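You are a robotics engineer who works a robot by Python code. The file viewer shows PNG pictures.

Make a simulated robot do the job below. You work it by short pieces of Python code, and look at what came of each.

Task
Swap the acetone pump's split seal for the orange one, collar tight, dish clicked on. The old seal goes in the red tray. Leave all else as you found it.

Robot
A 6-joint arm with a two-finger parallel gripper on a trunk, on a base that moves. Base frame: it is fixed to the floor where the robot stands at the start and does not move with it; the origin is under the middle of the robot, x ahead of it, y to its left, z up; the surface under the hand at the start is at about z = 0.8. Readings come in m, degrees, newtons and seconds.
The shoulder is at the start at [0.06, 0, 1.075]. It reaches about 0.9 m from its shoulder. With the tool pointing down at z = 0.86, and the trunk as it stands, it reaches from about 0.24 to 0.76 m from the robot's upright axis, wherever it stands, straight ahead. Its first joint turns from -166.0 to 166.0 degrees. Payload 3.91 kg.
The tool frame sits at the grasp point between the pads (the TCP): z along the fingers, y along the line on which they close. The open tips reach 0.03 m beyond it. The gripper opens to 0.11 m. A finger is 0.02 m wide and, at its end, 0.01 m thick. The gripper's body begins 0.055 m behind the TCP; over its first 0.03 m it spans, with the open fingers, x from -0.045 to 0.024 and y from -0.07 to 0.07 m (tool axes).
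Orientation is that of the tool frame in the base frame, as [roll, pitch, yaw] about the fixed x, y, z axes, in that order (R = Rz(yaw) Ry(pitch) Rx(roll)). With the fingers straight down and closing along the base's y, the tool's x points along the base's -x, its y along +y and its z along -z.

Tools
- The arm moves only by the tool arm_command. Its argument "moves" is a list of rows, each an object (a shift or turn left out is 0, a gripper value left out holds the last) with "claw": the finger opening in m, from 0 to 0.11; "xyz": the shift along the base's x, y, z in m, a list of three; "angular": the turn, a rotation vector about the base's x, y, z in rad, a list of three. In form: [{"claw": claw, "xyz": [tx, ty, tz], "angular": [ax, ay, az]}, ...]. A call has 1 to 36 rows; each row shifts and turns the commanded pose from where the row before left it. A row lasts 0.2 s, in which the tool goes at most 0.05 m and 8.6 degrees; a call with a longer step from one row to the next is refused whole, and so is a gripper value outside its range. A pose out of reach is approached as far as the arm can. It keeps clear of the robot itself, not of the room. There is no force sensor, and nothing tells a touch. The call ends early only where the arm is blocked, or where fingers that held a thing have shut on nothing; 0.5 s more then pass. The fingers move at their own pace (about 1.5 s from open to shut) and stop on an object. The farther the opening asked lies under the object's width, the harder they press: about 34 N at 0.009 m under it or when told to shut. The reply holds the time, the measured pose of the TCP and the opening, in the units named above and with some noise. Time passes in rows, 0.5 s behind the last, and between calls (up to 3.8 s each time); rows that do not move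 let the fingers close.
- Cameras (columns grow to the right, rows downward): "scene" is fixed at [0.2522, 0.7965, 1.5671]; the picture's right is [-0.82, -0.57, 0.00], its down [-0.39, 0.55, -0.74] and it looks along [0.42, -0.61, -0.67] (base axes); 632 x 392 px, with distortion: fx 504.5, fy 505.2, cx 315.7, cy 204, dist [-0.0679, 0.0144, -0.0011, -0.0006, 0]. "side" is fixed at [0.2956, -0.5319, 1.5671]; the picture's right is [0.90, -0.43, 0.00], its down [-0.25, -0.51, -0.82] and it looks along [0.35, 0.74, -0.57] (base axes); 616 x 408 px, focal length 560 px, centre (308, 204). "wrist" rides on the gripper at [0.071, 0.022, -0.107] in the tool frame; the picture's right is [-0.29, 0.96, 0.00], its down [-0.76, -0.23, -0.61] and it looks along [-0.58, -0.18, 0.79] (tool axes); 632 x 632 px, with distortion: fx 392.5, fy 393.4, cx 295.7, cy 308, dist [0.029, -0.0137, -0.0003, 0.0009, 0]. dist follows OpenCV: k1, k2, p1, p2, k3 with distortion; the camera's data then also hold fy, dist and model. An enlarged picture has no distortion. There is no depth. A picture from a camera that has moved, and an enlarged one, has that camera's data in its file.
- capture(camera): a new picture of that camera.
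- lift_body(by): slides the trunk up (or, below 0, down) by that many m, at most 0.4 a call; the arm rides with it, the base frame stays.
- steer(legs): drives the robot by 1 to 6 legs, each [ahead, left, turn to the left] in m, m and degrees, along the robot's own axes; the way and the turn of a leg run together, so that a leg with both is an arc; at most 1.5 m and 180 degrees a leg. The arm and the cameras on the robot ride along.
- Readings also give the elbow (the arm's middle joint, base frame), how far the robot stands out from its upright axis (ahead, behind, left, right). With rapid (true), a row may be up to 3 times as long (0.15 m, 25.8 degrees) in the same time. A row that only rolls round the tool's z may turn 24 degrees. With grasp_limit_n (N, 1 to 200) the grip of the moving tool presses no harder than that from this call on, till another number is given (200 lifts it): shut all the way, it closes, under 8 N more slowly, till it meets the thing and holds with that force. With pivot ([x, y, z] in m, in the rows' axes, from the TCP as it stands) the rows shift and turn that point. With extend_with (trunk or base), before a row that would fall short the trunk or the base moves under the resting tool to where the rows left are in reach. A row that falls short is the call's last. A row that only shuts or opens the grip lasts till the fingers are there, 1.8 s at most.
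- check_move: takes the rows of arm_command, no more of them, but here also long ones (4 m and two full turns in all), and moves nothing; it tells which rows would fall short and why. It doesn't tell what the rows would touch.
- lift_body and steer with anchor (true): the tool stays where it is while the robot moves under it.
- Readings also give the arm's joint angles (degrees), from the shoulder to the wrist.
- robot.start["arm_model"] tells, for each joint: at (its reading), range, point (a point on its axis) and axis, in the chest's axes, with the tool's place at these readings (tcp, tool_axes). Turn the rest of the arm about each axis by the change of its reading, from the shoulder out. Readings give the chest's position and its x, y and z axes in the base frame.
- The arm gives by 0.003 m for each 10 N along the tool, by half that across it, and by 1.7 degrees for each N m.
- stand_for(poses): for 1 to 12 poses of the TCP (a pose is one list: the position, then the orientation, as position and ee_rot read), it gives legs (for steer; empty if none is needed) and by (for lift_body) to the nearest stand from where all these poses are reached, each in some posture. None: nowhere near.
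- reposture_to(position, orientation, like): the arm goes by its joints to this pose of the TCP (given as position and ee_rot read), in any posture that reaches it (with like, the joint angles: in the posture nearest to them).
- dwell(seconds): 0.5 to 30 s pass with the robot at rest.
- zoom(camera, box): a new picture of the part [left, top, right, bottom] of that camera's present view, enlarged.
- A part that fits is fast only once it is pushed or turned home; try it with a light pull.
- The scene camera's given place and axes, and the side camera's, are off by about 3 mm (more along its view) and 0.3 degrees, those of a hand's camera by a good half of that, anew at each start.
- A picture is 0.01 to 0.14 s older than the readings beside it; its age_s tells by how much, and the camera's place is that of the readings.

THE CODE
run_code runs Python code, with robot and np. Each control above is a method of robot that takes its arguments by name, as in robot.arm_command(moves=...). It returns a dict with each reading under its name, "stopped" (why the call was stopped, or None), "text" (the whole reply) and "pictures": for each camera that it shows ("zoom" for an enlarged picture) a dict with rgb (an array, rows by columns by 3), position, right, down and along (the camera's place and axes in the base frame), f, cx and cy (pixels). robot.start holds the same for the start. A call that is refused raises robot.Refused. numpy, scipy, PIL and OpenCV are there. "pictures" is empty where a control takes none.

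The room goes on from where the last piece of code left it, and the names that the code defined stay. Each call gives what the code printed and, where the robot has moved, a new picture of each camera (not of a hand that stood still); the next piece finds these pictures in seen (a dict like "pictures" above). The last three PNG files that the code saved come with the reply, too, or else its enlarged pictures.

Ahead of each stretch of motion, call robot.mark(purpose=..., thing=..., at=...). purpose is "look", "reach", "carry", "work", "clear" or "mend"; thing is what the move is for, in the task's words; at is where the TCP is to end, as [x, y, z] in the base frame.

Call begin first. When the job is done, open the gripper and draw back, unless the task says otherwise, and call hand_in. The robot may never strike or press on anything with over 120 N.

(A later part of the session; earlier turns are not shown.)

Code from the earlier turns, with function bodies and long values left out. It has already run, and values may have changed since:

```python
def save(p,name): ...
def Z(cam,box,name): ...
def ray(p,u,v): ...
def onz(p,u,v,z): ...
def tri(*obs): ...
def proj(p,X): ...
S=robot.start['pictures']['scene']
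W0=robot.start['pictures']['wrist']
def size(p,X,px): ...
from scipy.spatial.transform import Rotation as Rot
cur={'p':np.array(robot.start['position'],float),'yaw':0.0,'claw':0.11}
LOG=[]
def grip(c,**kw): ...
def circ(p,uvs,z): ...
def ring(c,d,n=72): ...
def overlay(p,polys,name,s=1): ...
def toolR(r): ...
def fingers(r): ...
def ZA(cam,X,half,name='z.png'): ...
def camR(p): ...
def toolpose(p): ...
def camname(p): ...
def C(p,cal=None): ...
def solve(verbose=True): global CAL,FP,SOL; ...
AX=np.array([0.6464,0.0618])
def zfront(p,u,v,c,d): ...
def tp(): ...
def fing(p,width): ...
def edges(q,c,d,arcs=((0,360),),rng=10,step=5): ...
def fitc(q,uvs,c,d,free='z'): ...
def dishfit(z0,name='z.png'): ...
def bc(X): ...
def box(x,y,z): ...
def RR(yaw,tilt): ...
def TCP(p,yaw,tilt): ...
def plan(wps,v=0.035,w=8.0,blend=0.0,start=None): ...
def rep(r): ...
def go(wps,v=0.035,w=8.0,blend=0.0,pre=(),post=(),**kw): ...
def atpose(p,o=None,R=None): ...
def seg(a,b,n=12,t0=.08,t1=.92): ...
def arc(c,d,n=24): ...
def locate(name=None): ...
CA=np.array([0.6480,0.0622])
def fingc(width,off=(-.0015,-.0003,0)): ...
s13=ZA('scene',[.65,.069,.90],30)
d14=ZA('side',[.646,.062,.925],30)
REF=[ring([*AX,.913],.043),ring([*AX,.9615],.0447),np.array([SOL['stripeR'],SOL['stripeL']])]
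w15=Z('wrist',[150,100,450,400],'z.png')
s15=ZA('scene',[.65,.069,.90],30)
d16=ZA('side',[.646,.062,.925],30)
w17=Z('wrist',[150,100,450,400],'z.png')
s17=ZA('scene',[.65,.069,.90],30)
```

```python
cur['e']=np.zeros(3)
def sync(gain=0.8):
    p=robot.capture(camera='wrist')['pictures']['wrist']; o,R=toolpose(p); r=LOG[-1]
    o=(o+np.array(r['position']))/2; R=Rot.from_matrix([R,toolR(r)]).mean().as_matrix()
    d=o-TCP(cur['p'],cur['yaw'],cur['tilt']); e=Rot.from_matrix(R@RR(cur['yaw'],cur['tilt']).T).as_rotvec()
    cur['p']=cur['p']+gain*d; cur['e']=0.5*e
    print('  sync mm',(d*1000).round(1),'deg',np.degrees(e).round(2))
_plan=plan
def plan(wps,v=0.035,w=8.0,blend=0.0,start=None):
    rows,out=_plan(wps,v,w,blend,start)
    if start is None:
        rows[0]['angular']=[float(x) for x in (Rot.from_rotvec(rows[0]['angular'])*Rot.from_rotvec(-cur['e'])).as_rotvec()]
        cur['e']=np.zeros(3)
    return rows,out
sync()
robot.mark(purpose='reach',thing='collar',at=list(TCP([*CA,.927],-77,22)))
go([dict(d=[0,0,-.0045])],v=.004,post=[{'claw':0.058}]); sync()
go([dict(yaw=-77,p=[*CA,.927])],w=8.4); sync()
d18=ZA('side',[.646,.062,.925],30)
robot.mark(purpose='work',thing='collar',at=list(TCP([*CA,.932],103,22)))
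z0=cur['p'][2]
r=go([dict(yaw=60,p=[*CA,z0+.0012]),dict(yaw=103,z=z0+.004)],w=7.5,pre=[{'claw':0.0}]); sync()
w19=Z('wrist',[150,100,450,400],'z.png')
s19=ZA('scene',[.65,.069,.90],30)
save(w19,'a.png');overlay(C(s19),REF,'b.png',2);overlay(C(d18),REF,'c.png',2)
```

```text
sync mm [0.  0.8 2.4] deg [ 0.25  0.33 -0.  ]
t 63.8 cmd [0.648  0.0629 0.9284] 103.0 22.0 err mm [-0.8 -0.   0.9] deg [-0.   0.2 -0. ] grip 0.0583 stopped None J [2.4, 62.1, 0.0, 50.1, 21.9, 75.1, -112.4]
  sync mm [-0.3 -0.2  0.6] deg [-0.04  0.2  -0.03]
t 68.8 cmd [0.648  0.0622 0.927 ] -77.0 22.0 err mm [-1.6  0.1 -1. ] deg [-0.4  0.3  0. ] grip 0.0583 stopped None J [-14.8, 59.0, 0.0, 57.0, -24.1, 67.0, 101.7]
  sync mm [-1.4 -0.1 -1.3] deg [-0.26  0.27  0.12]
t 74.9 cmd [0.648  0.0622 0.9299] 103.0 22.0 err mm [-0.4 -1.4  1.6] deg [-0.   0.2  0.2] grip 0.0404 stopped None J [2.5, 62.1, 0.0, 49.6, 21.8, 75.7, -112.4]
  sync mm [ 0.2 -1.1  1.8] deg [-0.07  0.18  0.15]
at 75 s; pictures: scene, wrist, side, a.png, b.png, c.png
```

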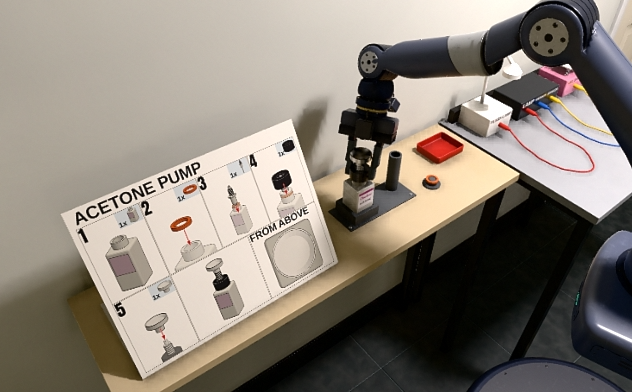

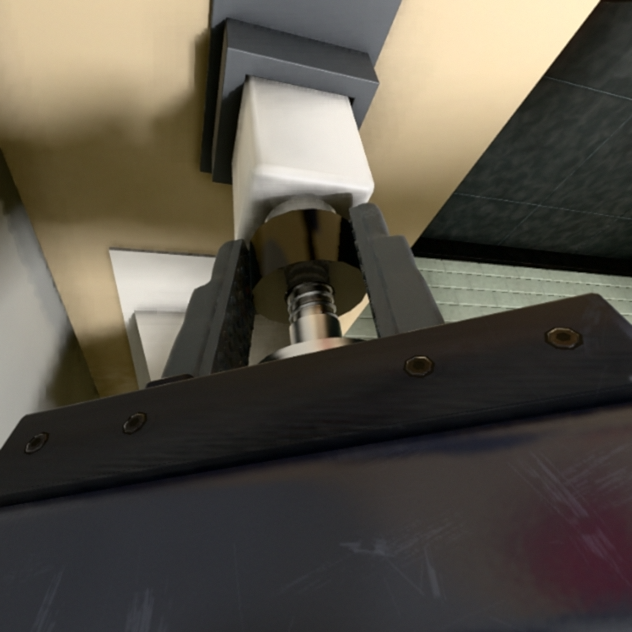

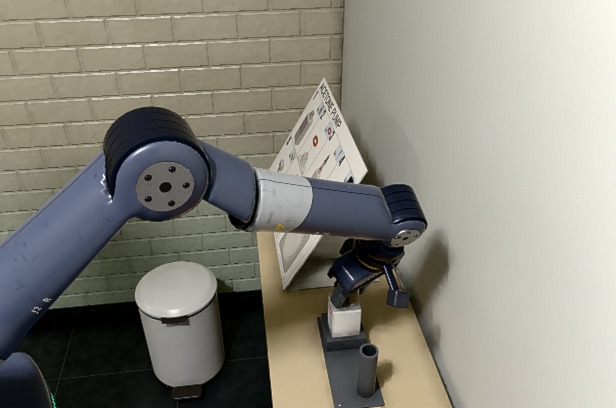

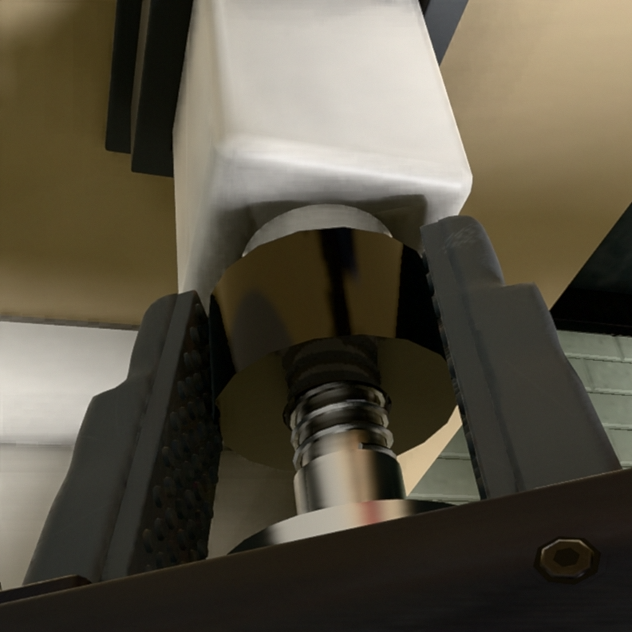

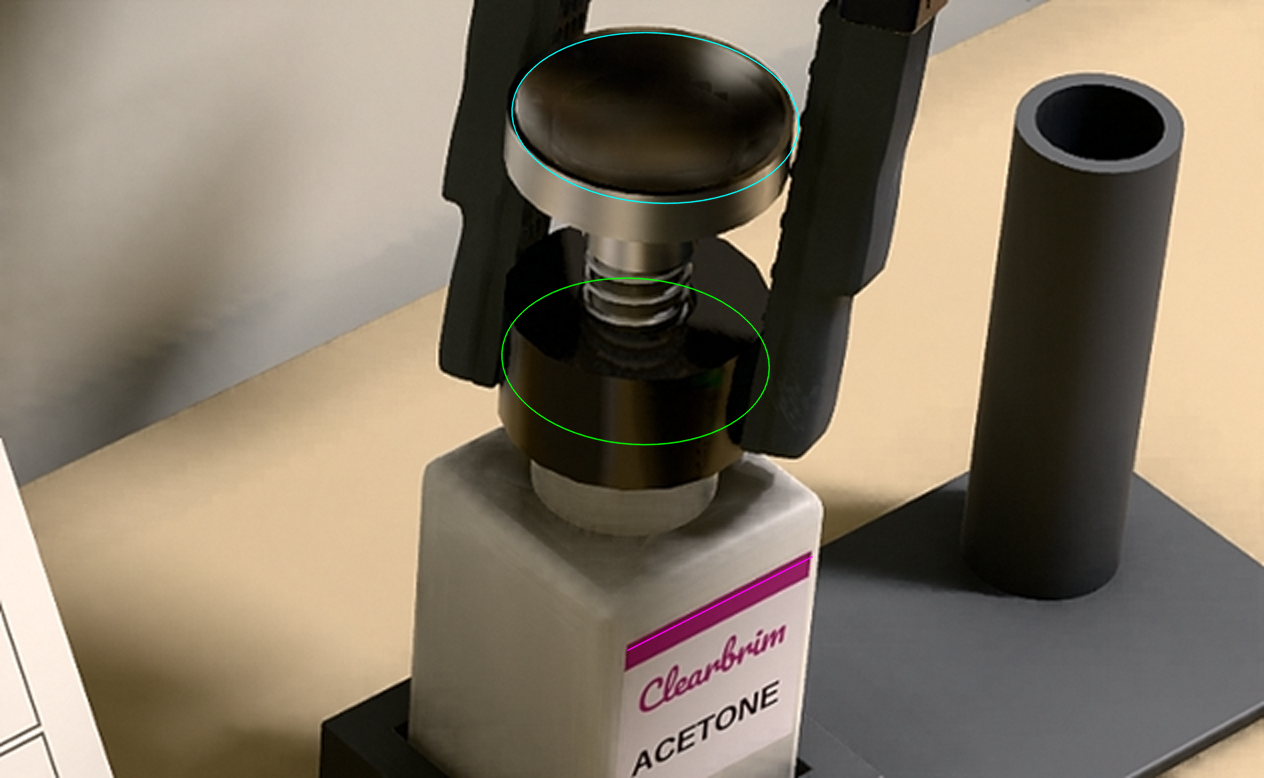

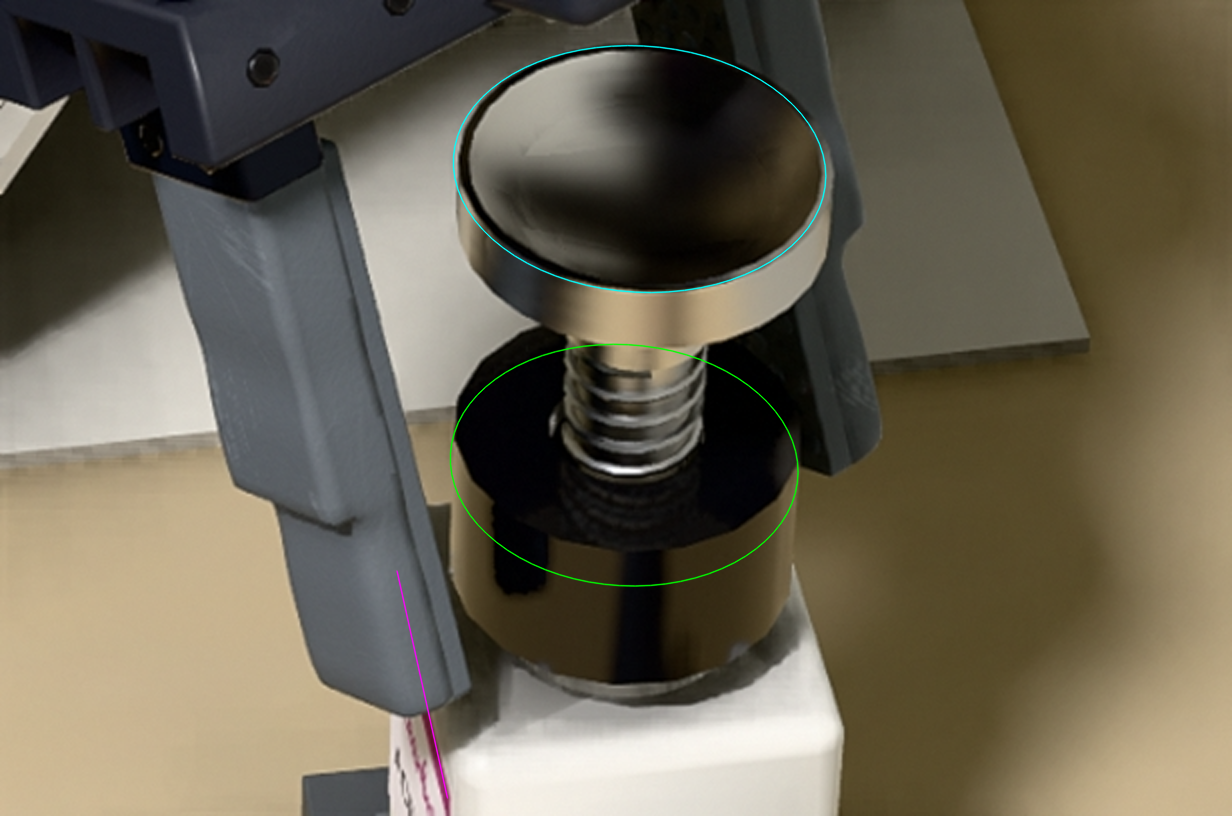

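```python
robot.mark(purpose='clear',thing='collar',at=list(TCP([*CA,.927],103,22)))
go([dict(p=[*CA,cur['p'][2]-.0045])],v=.004,post=[{'claw':0.062}]); sync()
robot.mark(purpose='reach',thing='dish',at=[.6485,.0622,.963])
go([dict(p=[.6485,.0622,.963],tilt=0)],w=7); sync()
w20=Z('wrist',[150,100,450,400],'z.png');q=atpose(w20)
s20=ZA('scene',[.65,.069,.92],30);d20=ZA('side',[.646,.062,.925],30)
e=edges(q,[*cur['p'][:2],.9615],.0447,rng=12); print(fitc(q,e,[*CA,.9615],.0447))
overlay(q,[ring([*cur['p'][:2],.9615],.0447)],'a.png',1.5);overlay(C(s20),REF,'b.png',2);overlay(C(d20),REF,'c.png',2)
```

```text
t 76.3 cmd [0.648  0.0622 0.9269] 103.0 22.0 err mm [0.1 0.9 0.8] deg [ 0.2 -0.1  0. ] grip 0.0624 stopped None J [2.5, 62.2, 0.0, 50.2, 22.2, 74.7, -112.8]
  sync mm [1.1 0.2 0.4] deg [ 0.25 -0.14  0.01]
t 77.7 cmd [0.6485 0.0622 0.963 ] 103.0 0.0 err mm [-0.3 -0.3  1.3] deg [ 0.1 -0.2 -0.1] grip 0.0624 stopped None J [-6.0, 55.3, 0.0, 53.8, 0.1, 70.8, -97.0]
  sync mm [ 0.2 -0.4  0.4] deg [ 0.15 -0.1  -0.1 ]
(array([0.6491, 0.0626, 0.9589]), 0.0447, 0.32)
at 78 s; pictures: scene, wrist, side, a.png, b.png, c.png
```

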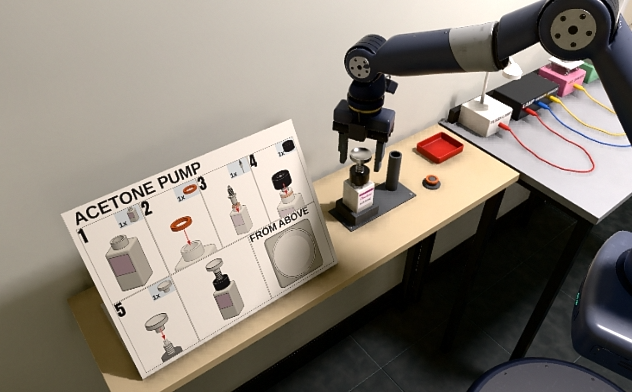

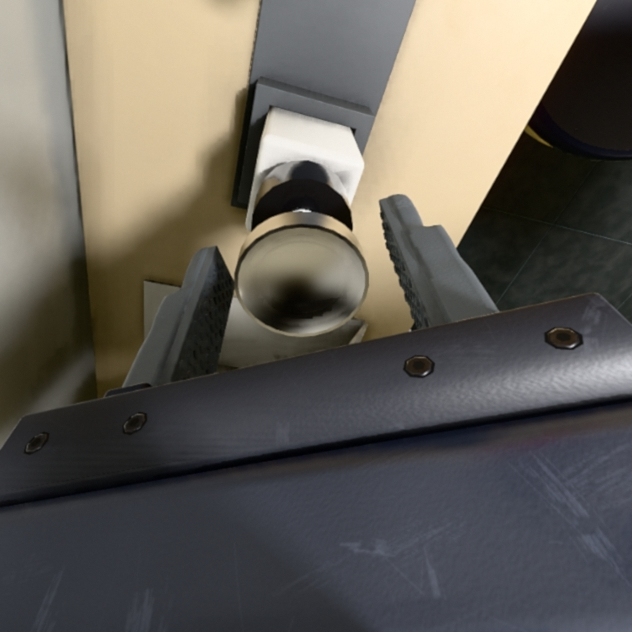

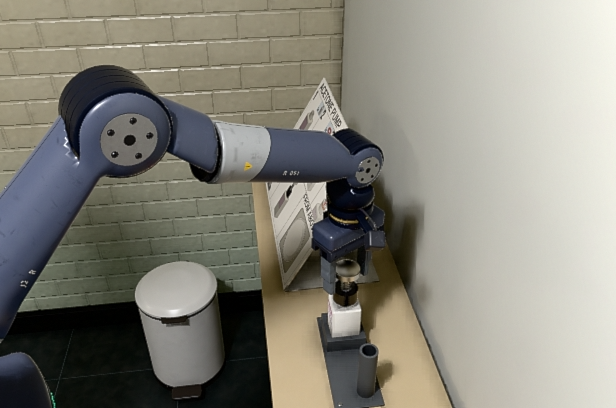

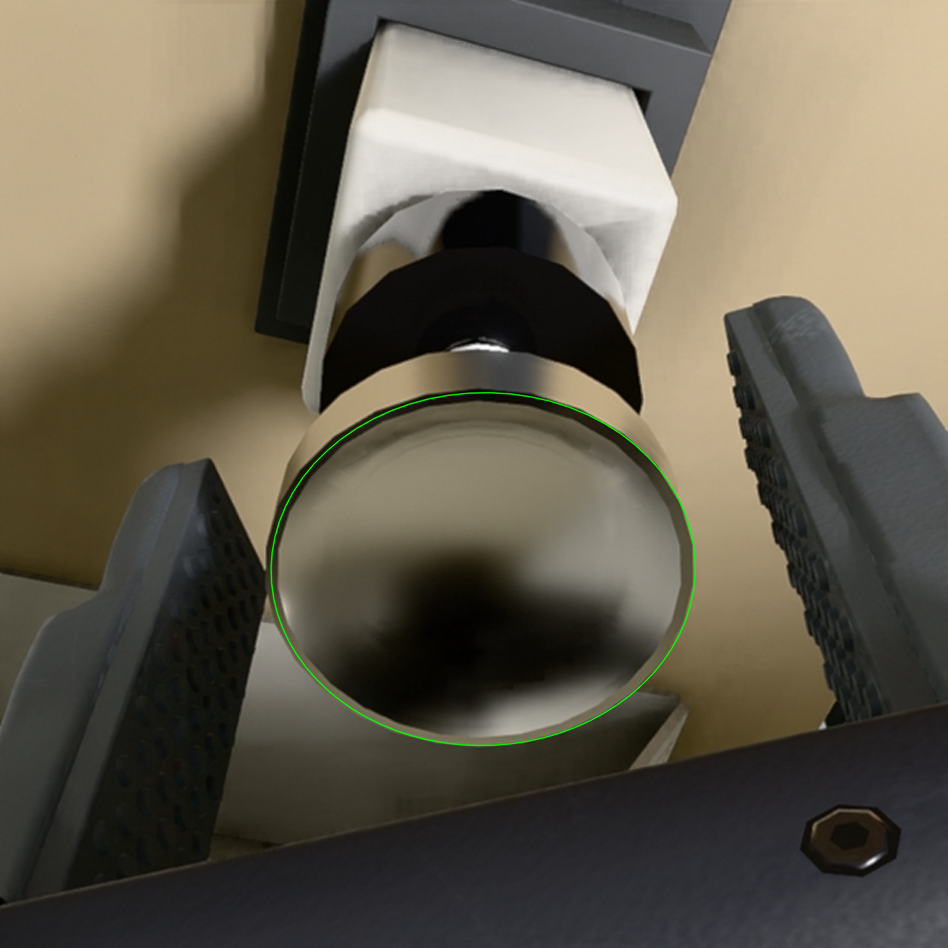

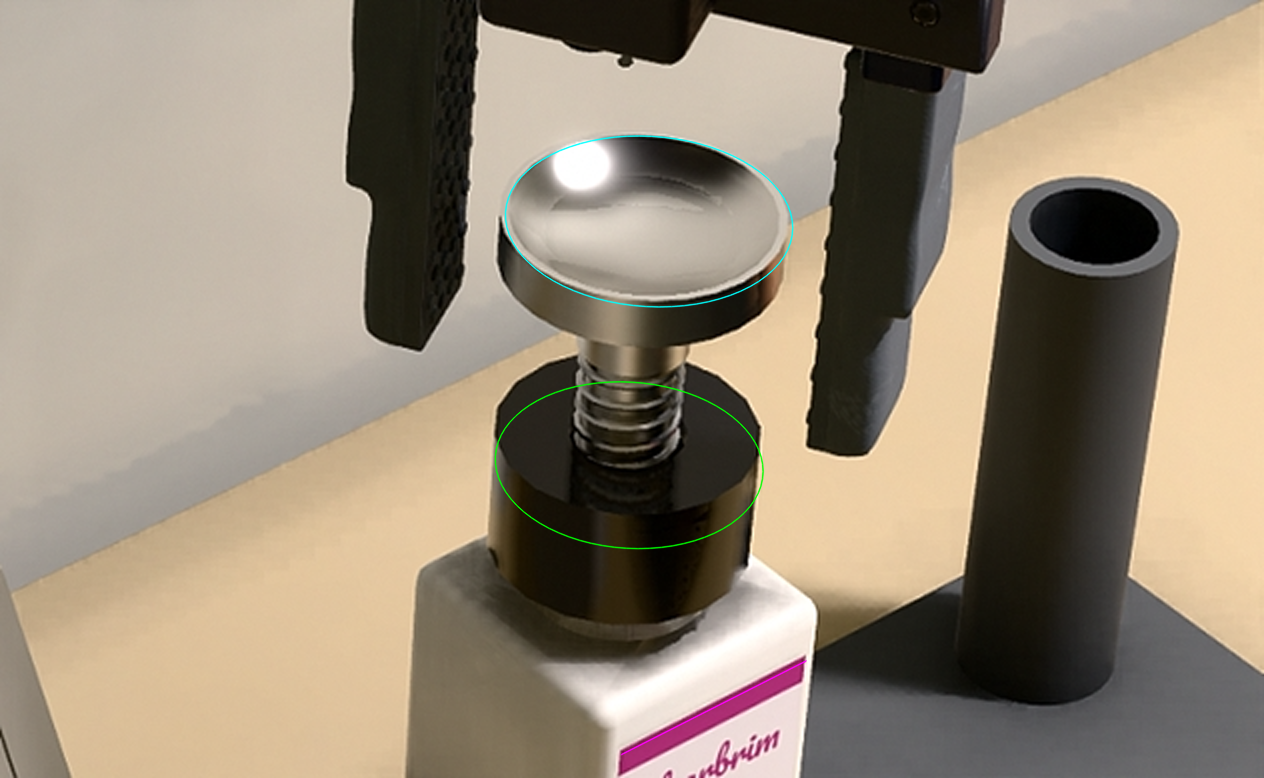

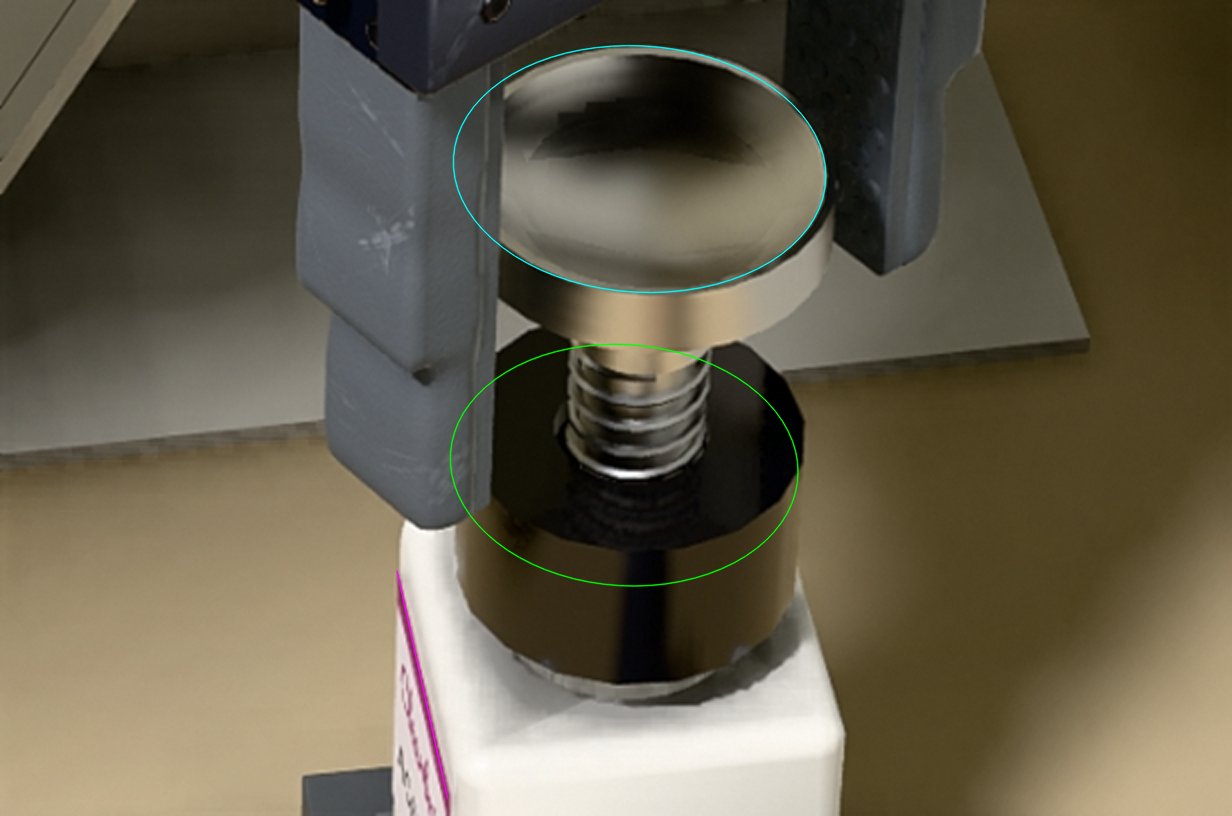

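```python
robot.mark(purpose='carry',thing='pump with collar and dish',at=[.6253,-.0567,.958])
go([dict(d=[0.0003,0,.018])],v=.005,pre=[{'claw':0.0}]); sync()
w21=Z('wrist',[150,100,450,400],'z.png')
s21=ZA('scene',[.65,.069,.92],30);d21=ZA('side',[.646,.062,.925],30)
save(w21,'a.png');overlay(C(s21),REF,'b.png',2);overlay(C(d21),REF,'c.png',2)
```

```text
t 79.6 cmd [0.6489 0.0619 0.9813] 103.0 0.0 err mm [-0.9  1.1 -1.3] deg [-0.   0.2 -0.1] grip 0.0434 stopped None J [-6.0, 54.3, 0.0, 52.4, 0.0, 73.4, -97.0]
  sync mm [-0.1  1.  -1.1] deg [-0.02  0.25 -0.08]
at 80 s; pictures: scene, wrist, side, a.png, b.png, c.png
```

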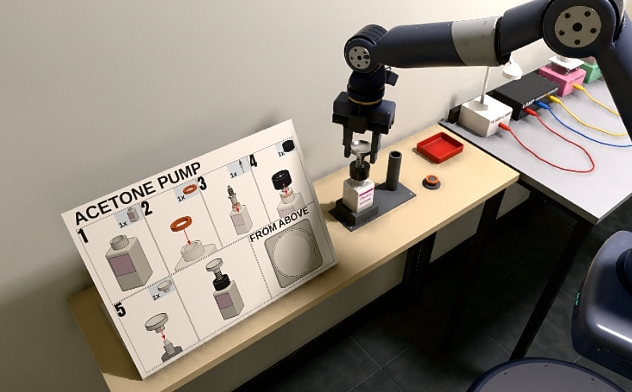

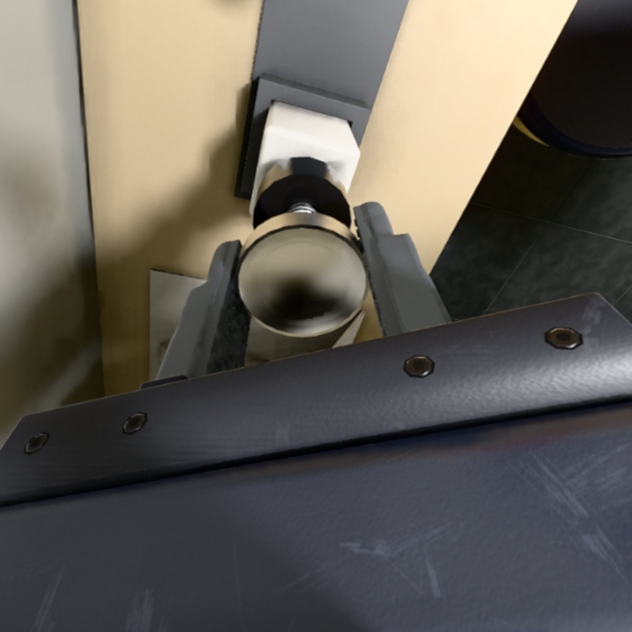

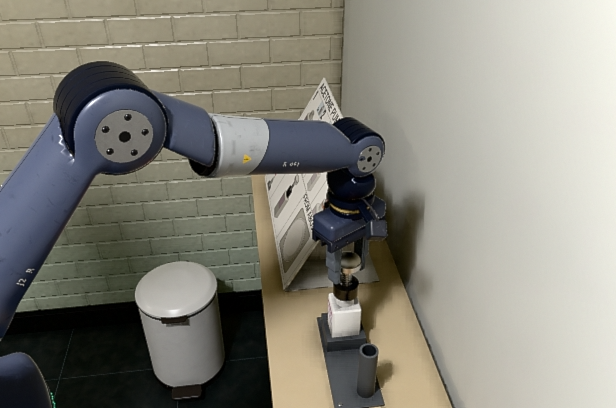

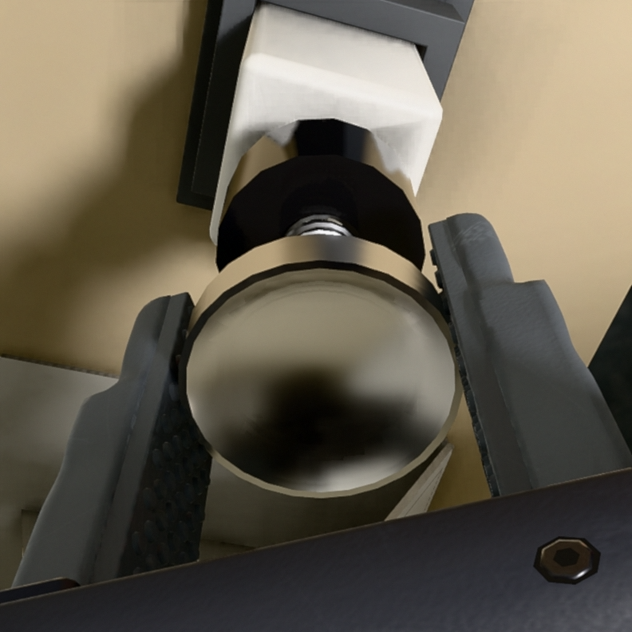

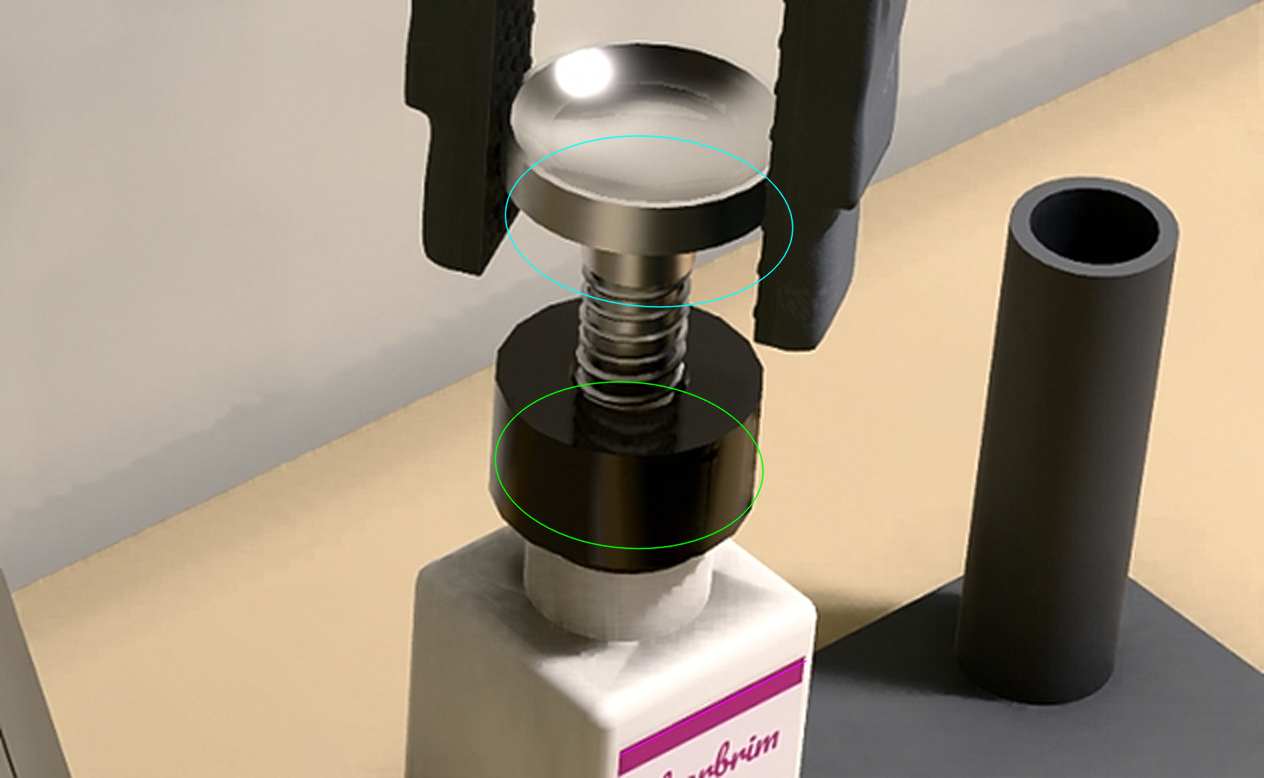

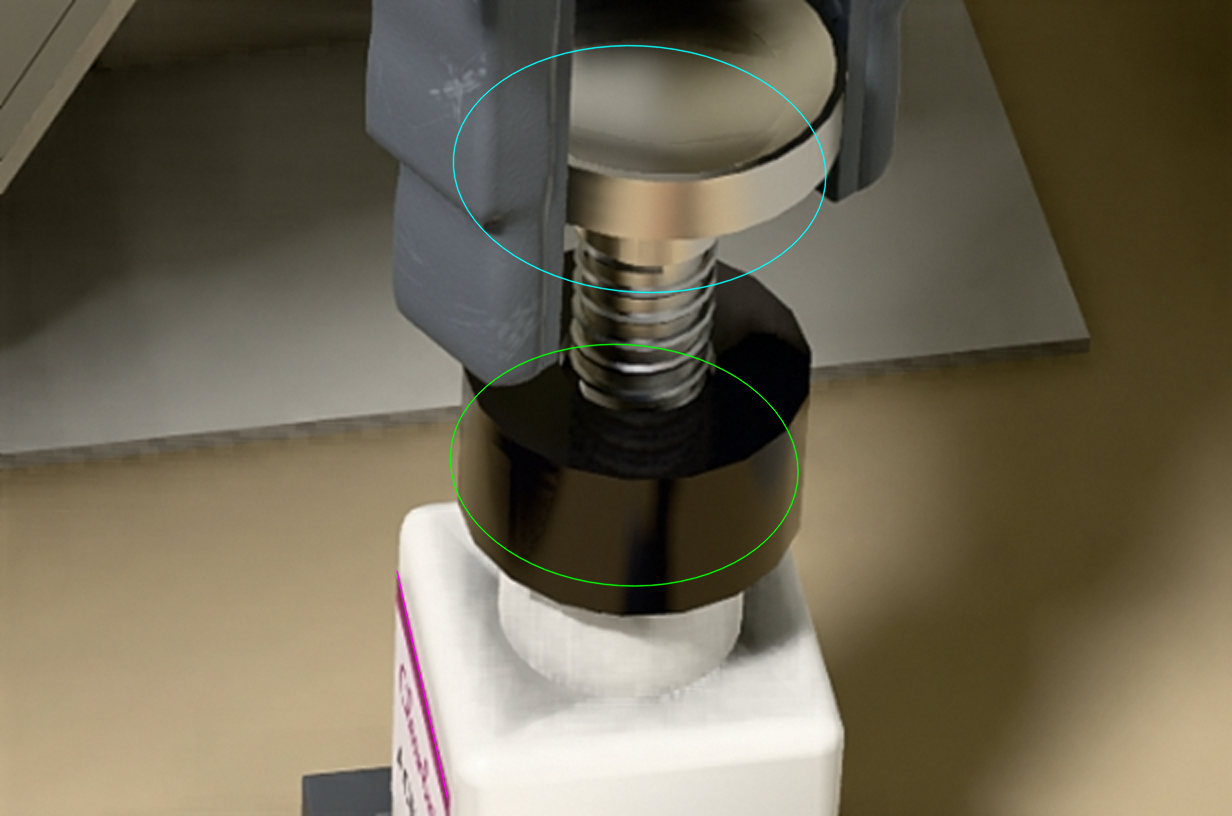

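```python
go([dict(p=[.6485,.0622,1.075])],v=.018,blend=2); sync()
w22=Z('wrist',[220,70,400,250],'a.png')
s22=ZA('scene',[.65,.069,.97],55,'b.png');d22=ZA('side',[.646,.062,.96],60,'c.png')
overlay(C(s22),[],'b.png',2);overlay(C(d22),[],'c.png',2);save(w22,'a.png')
```

```text
t 81.6 cmd [0.6485 0.0622 1.075 ] 103.0 0.0 err mm [ 0.4  0.3 -0.8] deg [-0.   0.2 -0.1] grip 0.0434 stopped None J [-5.9, 49.7, 0.0, 44.1, 0.0, 86.3, -97.0]
  sync mm [ 0.8 -0.3 -0.5] deg [-0.04  0.23 -0.08]
at 82 s; pictures: scene, wrist, side, b.png, c.png, a.png
```

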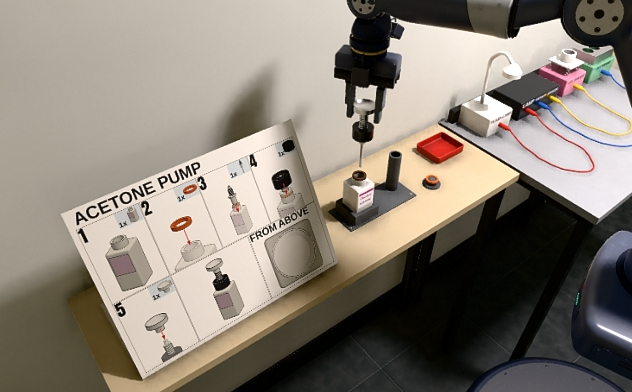

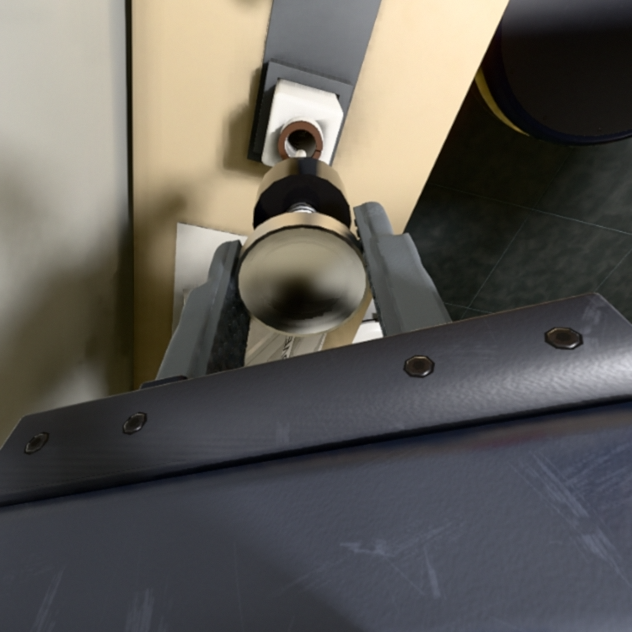

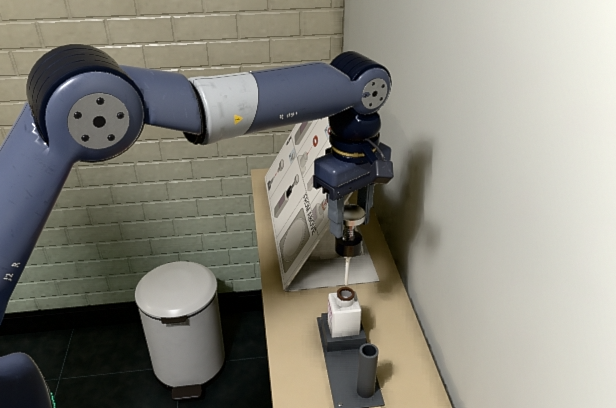

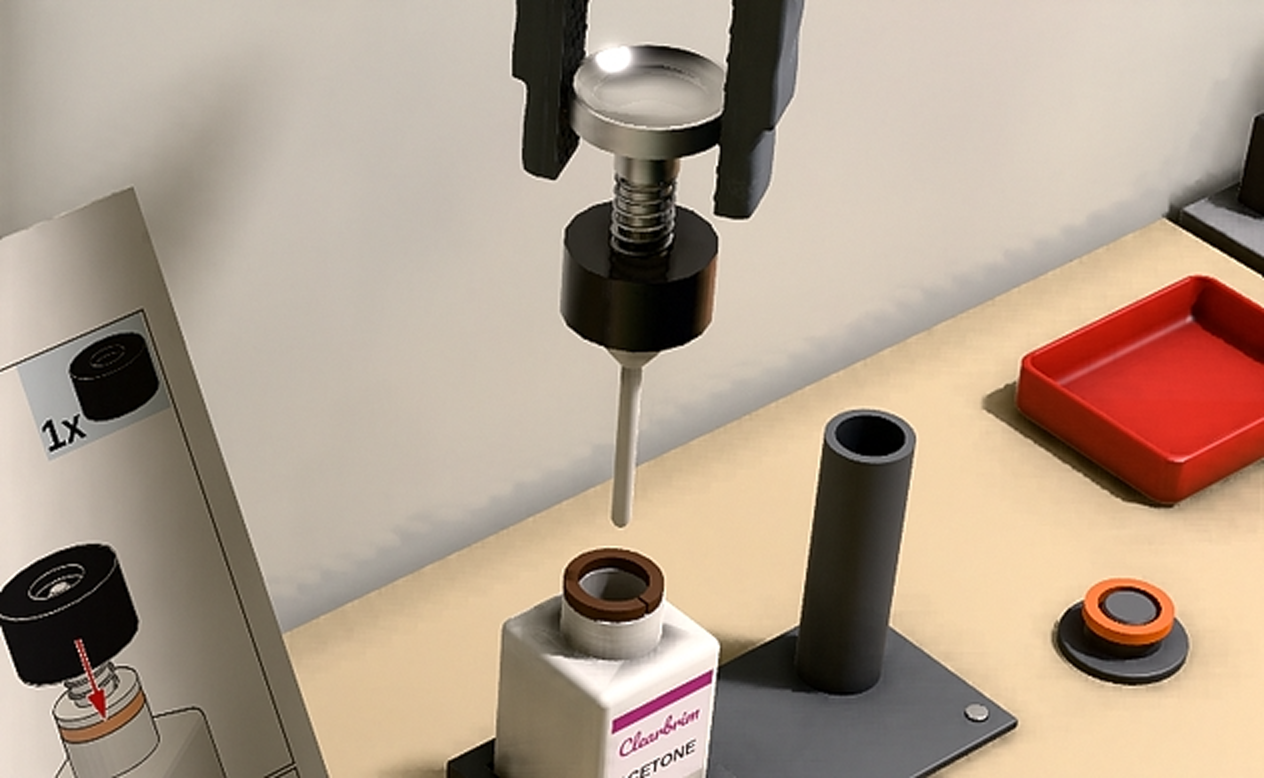

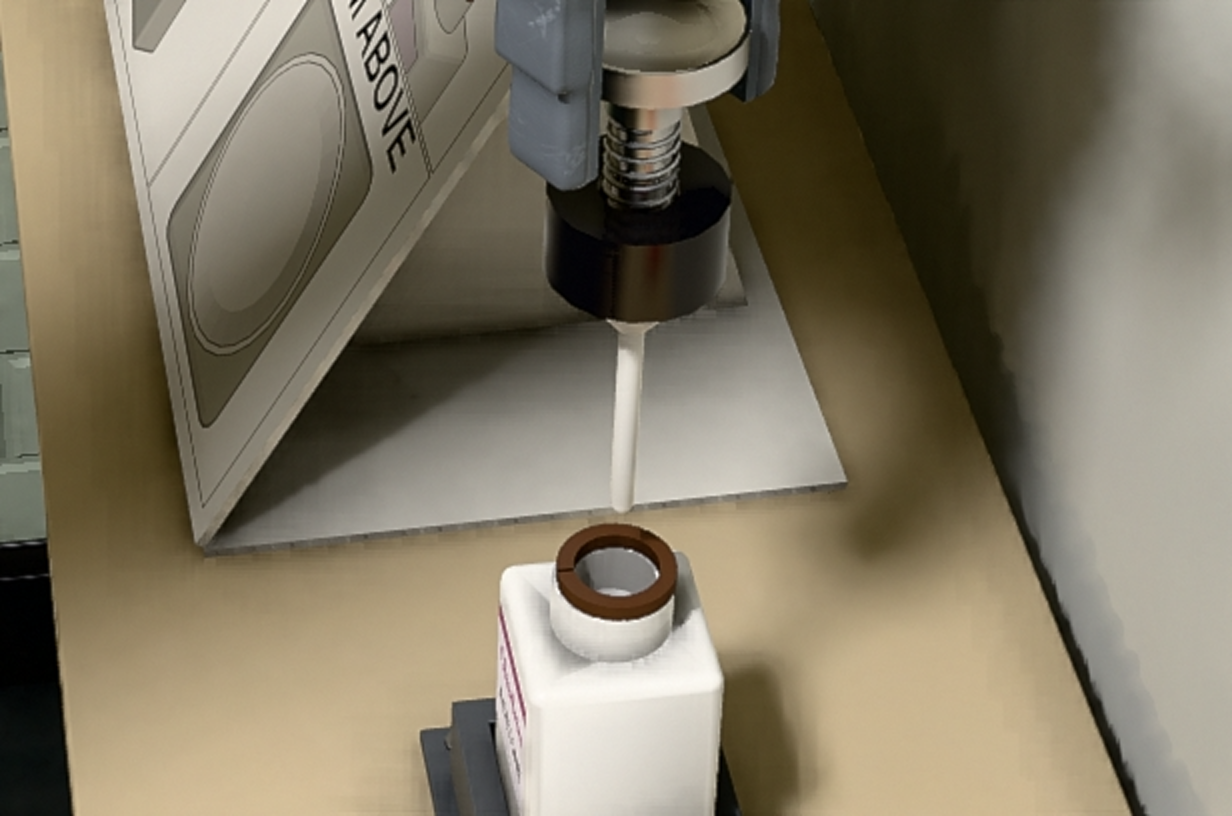

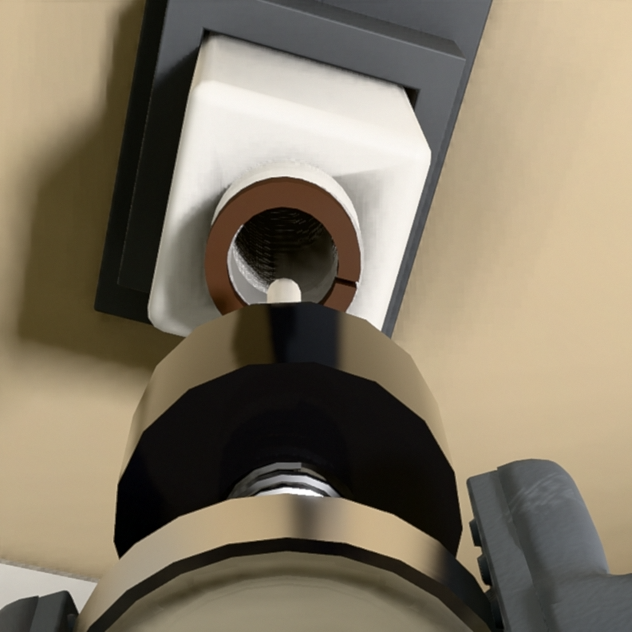

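```python
print('tip',tri((C(s22),621.5/2,518/2),(C(d22),622/2,503/2)))
print('cone',tri((C(s22),632/2,362/2),(C(d22),631/2,328/2)))
print('seal top',tri((C(s22),614/2,579/2),(C(d22),617/2,566/2)))
s23=ZA('scene',[.65,.069,.905],22);d23=ZA('side',[.646,.062,.90],24)
overlay(C(s23),[],'b.png',2);overlay(C(d23),[],'c.png',2)
print('lamp head',tri((C(S),511,72),(C(W0),165,370)), 'lamp stem foot',tri((C(S),481,106),(C(W0),191,339)))
print(cur)
```

```text
tip (array([0.6472, 0.0595, 0.9284]), [0.0002, 0.0002])
cone (array([0.6476, 0.0598, 0.984 ]), [0.0005, 0.0005])
seal top (array([0.6475, 0.0607, 0.9062]), [0.0002, 0.0002])
lamp head (array([ 0.5023, -0.4215,  0.9842]), [0.0012, 0.0012]) lamp stem foot (array([ 0.5692, -0.4614,  0.8505]), [0.0057, 0.0057])
{'p': array([0.6492, 0.062 , 1.0746]), 'yaw': np.float64(103.0), 'claw': np.float64(0.0), 'tilt': np.float64(0.0), 'e': array([-0.0003,  0.002 , -0.0007])}
at 82 s; pictures: z.png, b.png, c.png
```

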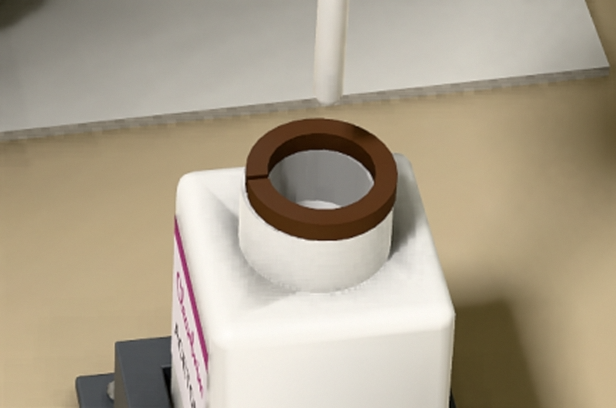

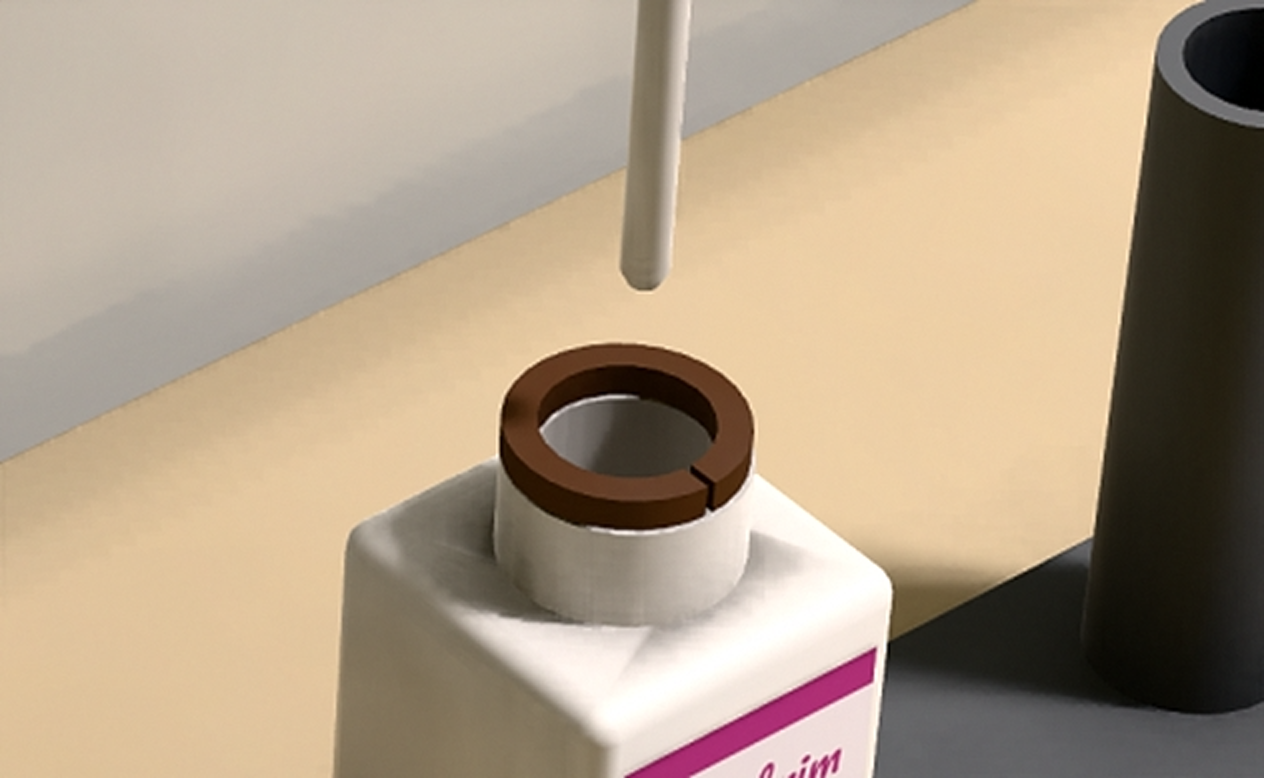

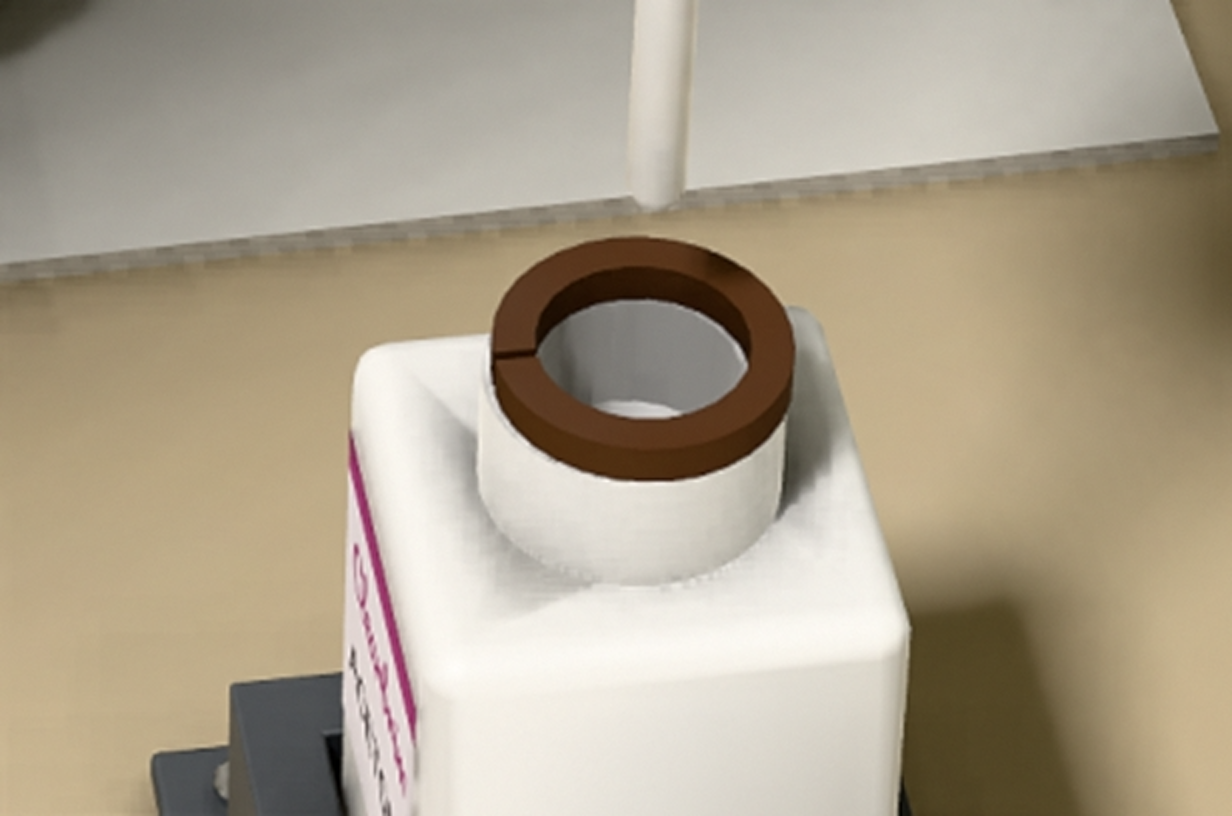

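```python
TB=np.array([.6254,-.0555])
robot.mark(purpose='carry',thing='pump with collar and dish',at=[*TB,.956])
go([dict(p=[*TB,1.072],v=.025),dict(z=1.005,v=.014)],blend=1.5); sync()
s24=ZA('scene',[.628,-.05,.915],24);d24=ZA('side',[.624,-.057,.92],28)
tc=SOL['tubeo']; axis=np.array([[*tc[:2],.88],[*tc[:2],1.0]])
zc=.913+cur['p'][2]-.9633
for p,n in((s24,'b.png'),(d24,'c.png')): overlay(C(p),[axis,ring([*tc[:2],zc],.043),ring(tc[:3],.0224)],n,2)
```

```text
t 84.3 cmd [ 0.6254 -0.0555  1.005 ] 103.0 0.0 err mm [-1.3 -0.6 -0.4] deg [-0.2 -0.4  0.1] grip 0.0434 stopped None J [5.7, 48.4, 0.0, 58.8, -0.1, 72.3, -108.6]
  sync mm [-0.8 -0.7 -0.1] deg [-0.21 -0.36  0.  ]
at 84 s; pictures: scene, wrist, side, z.png, b.png, c.png
```

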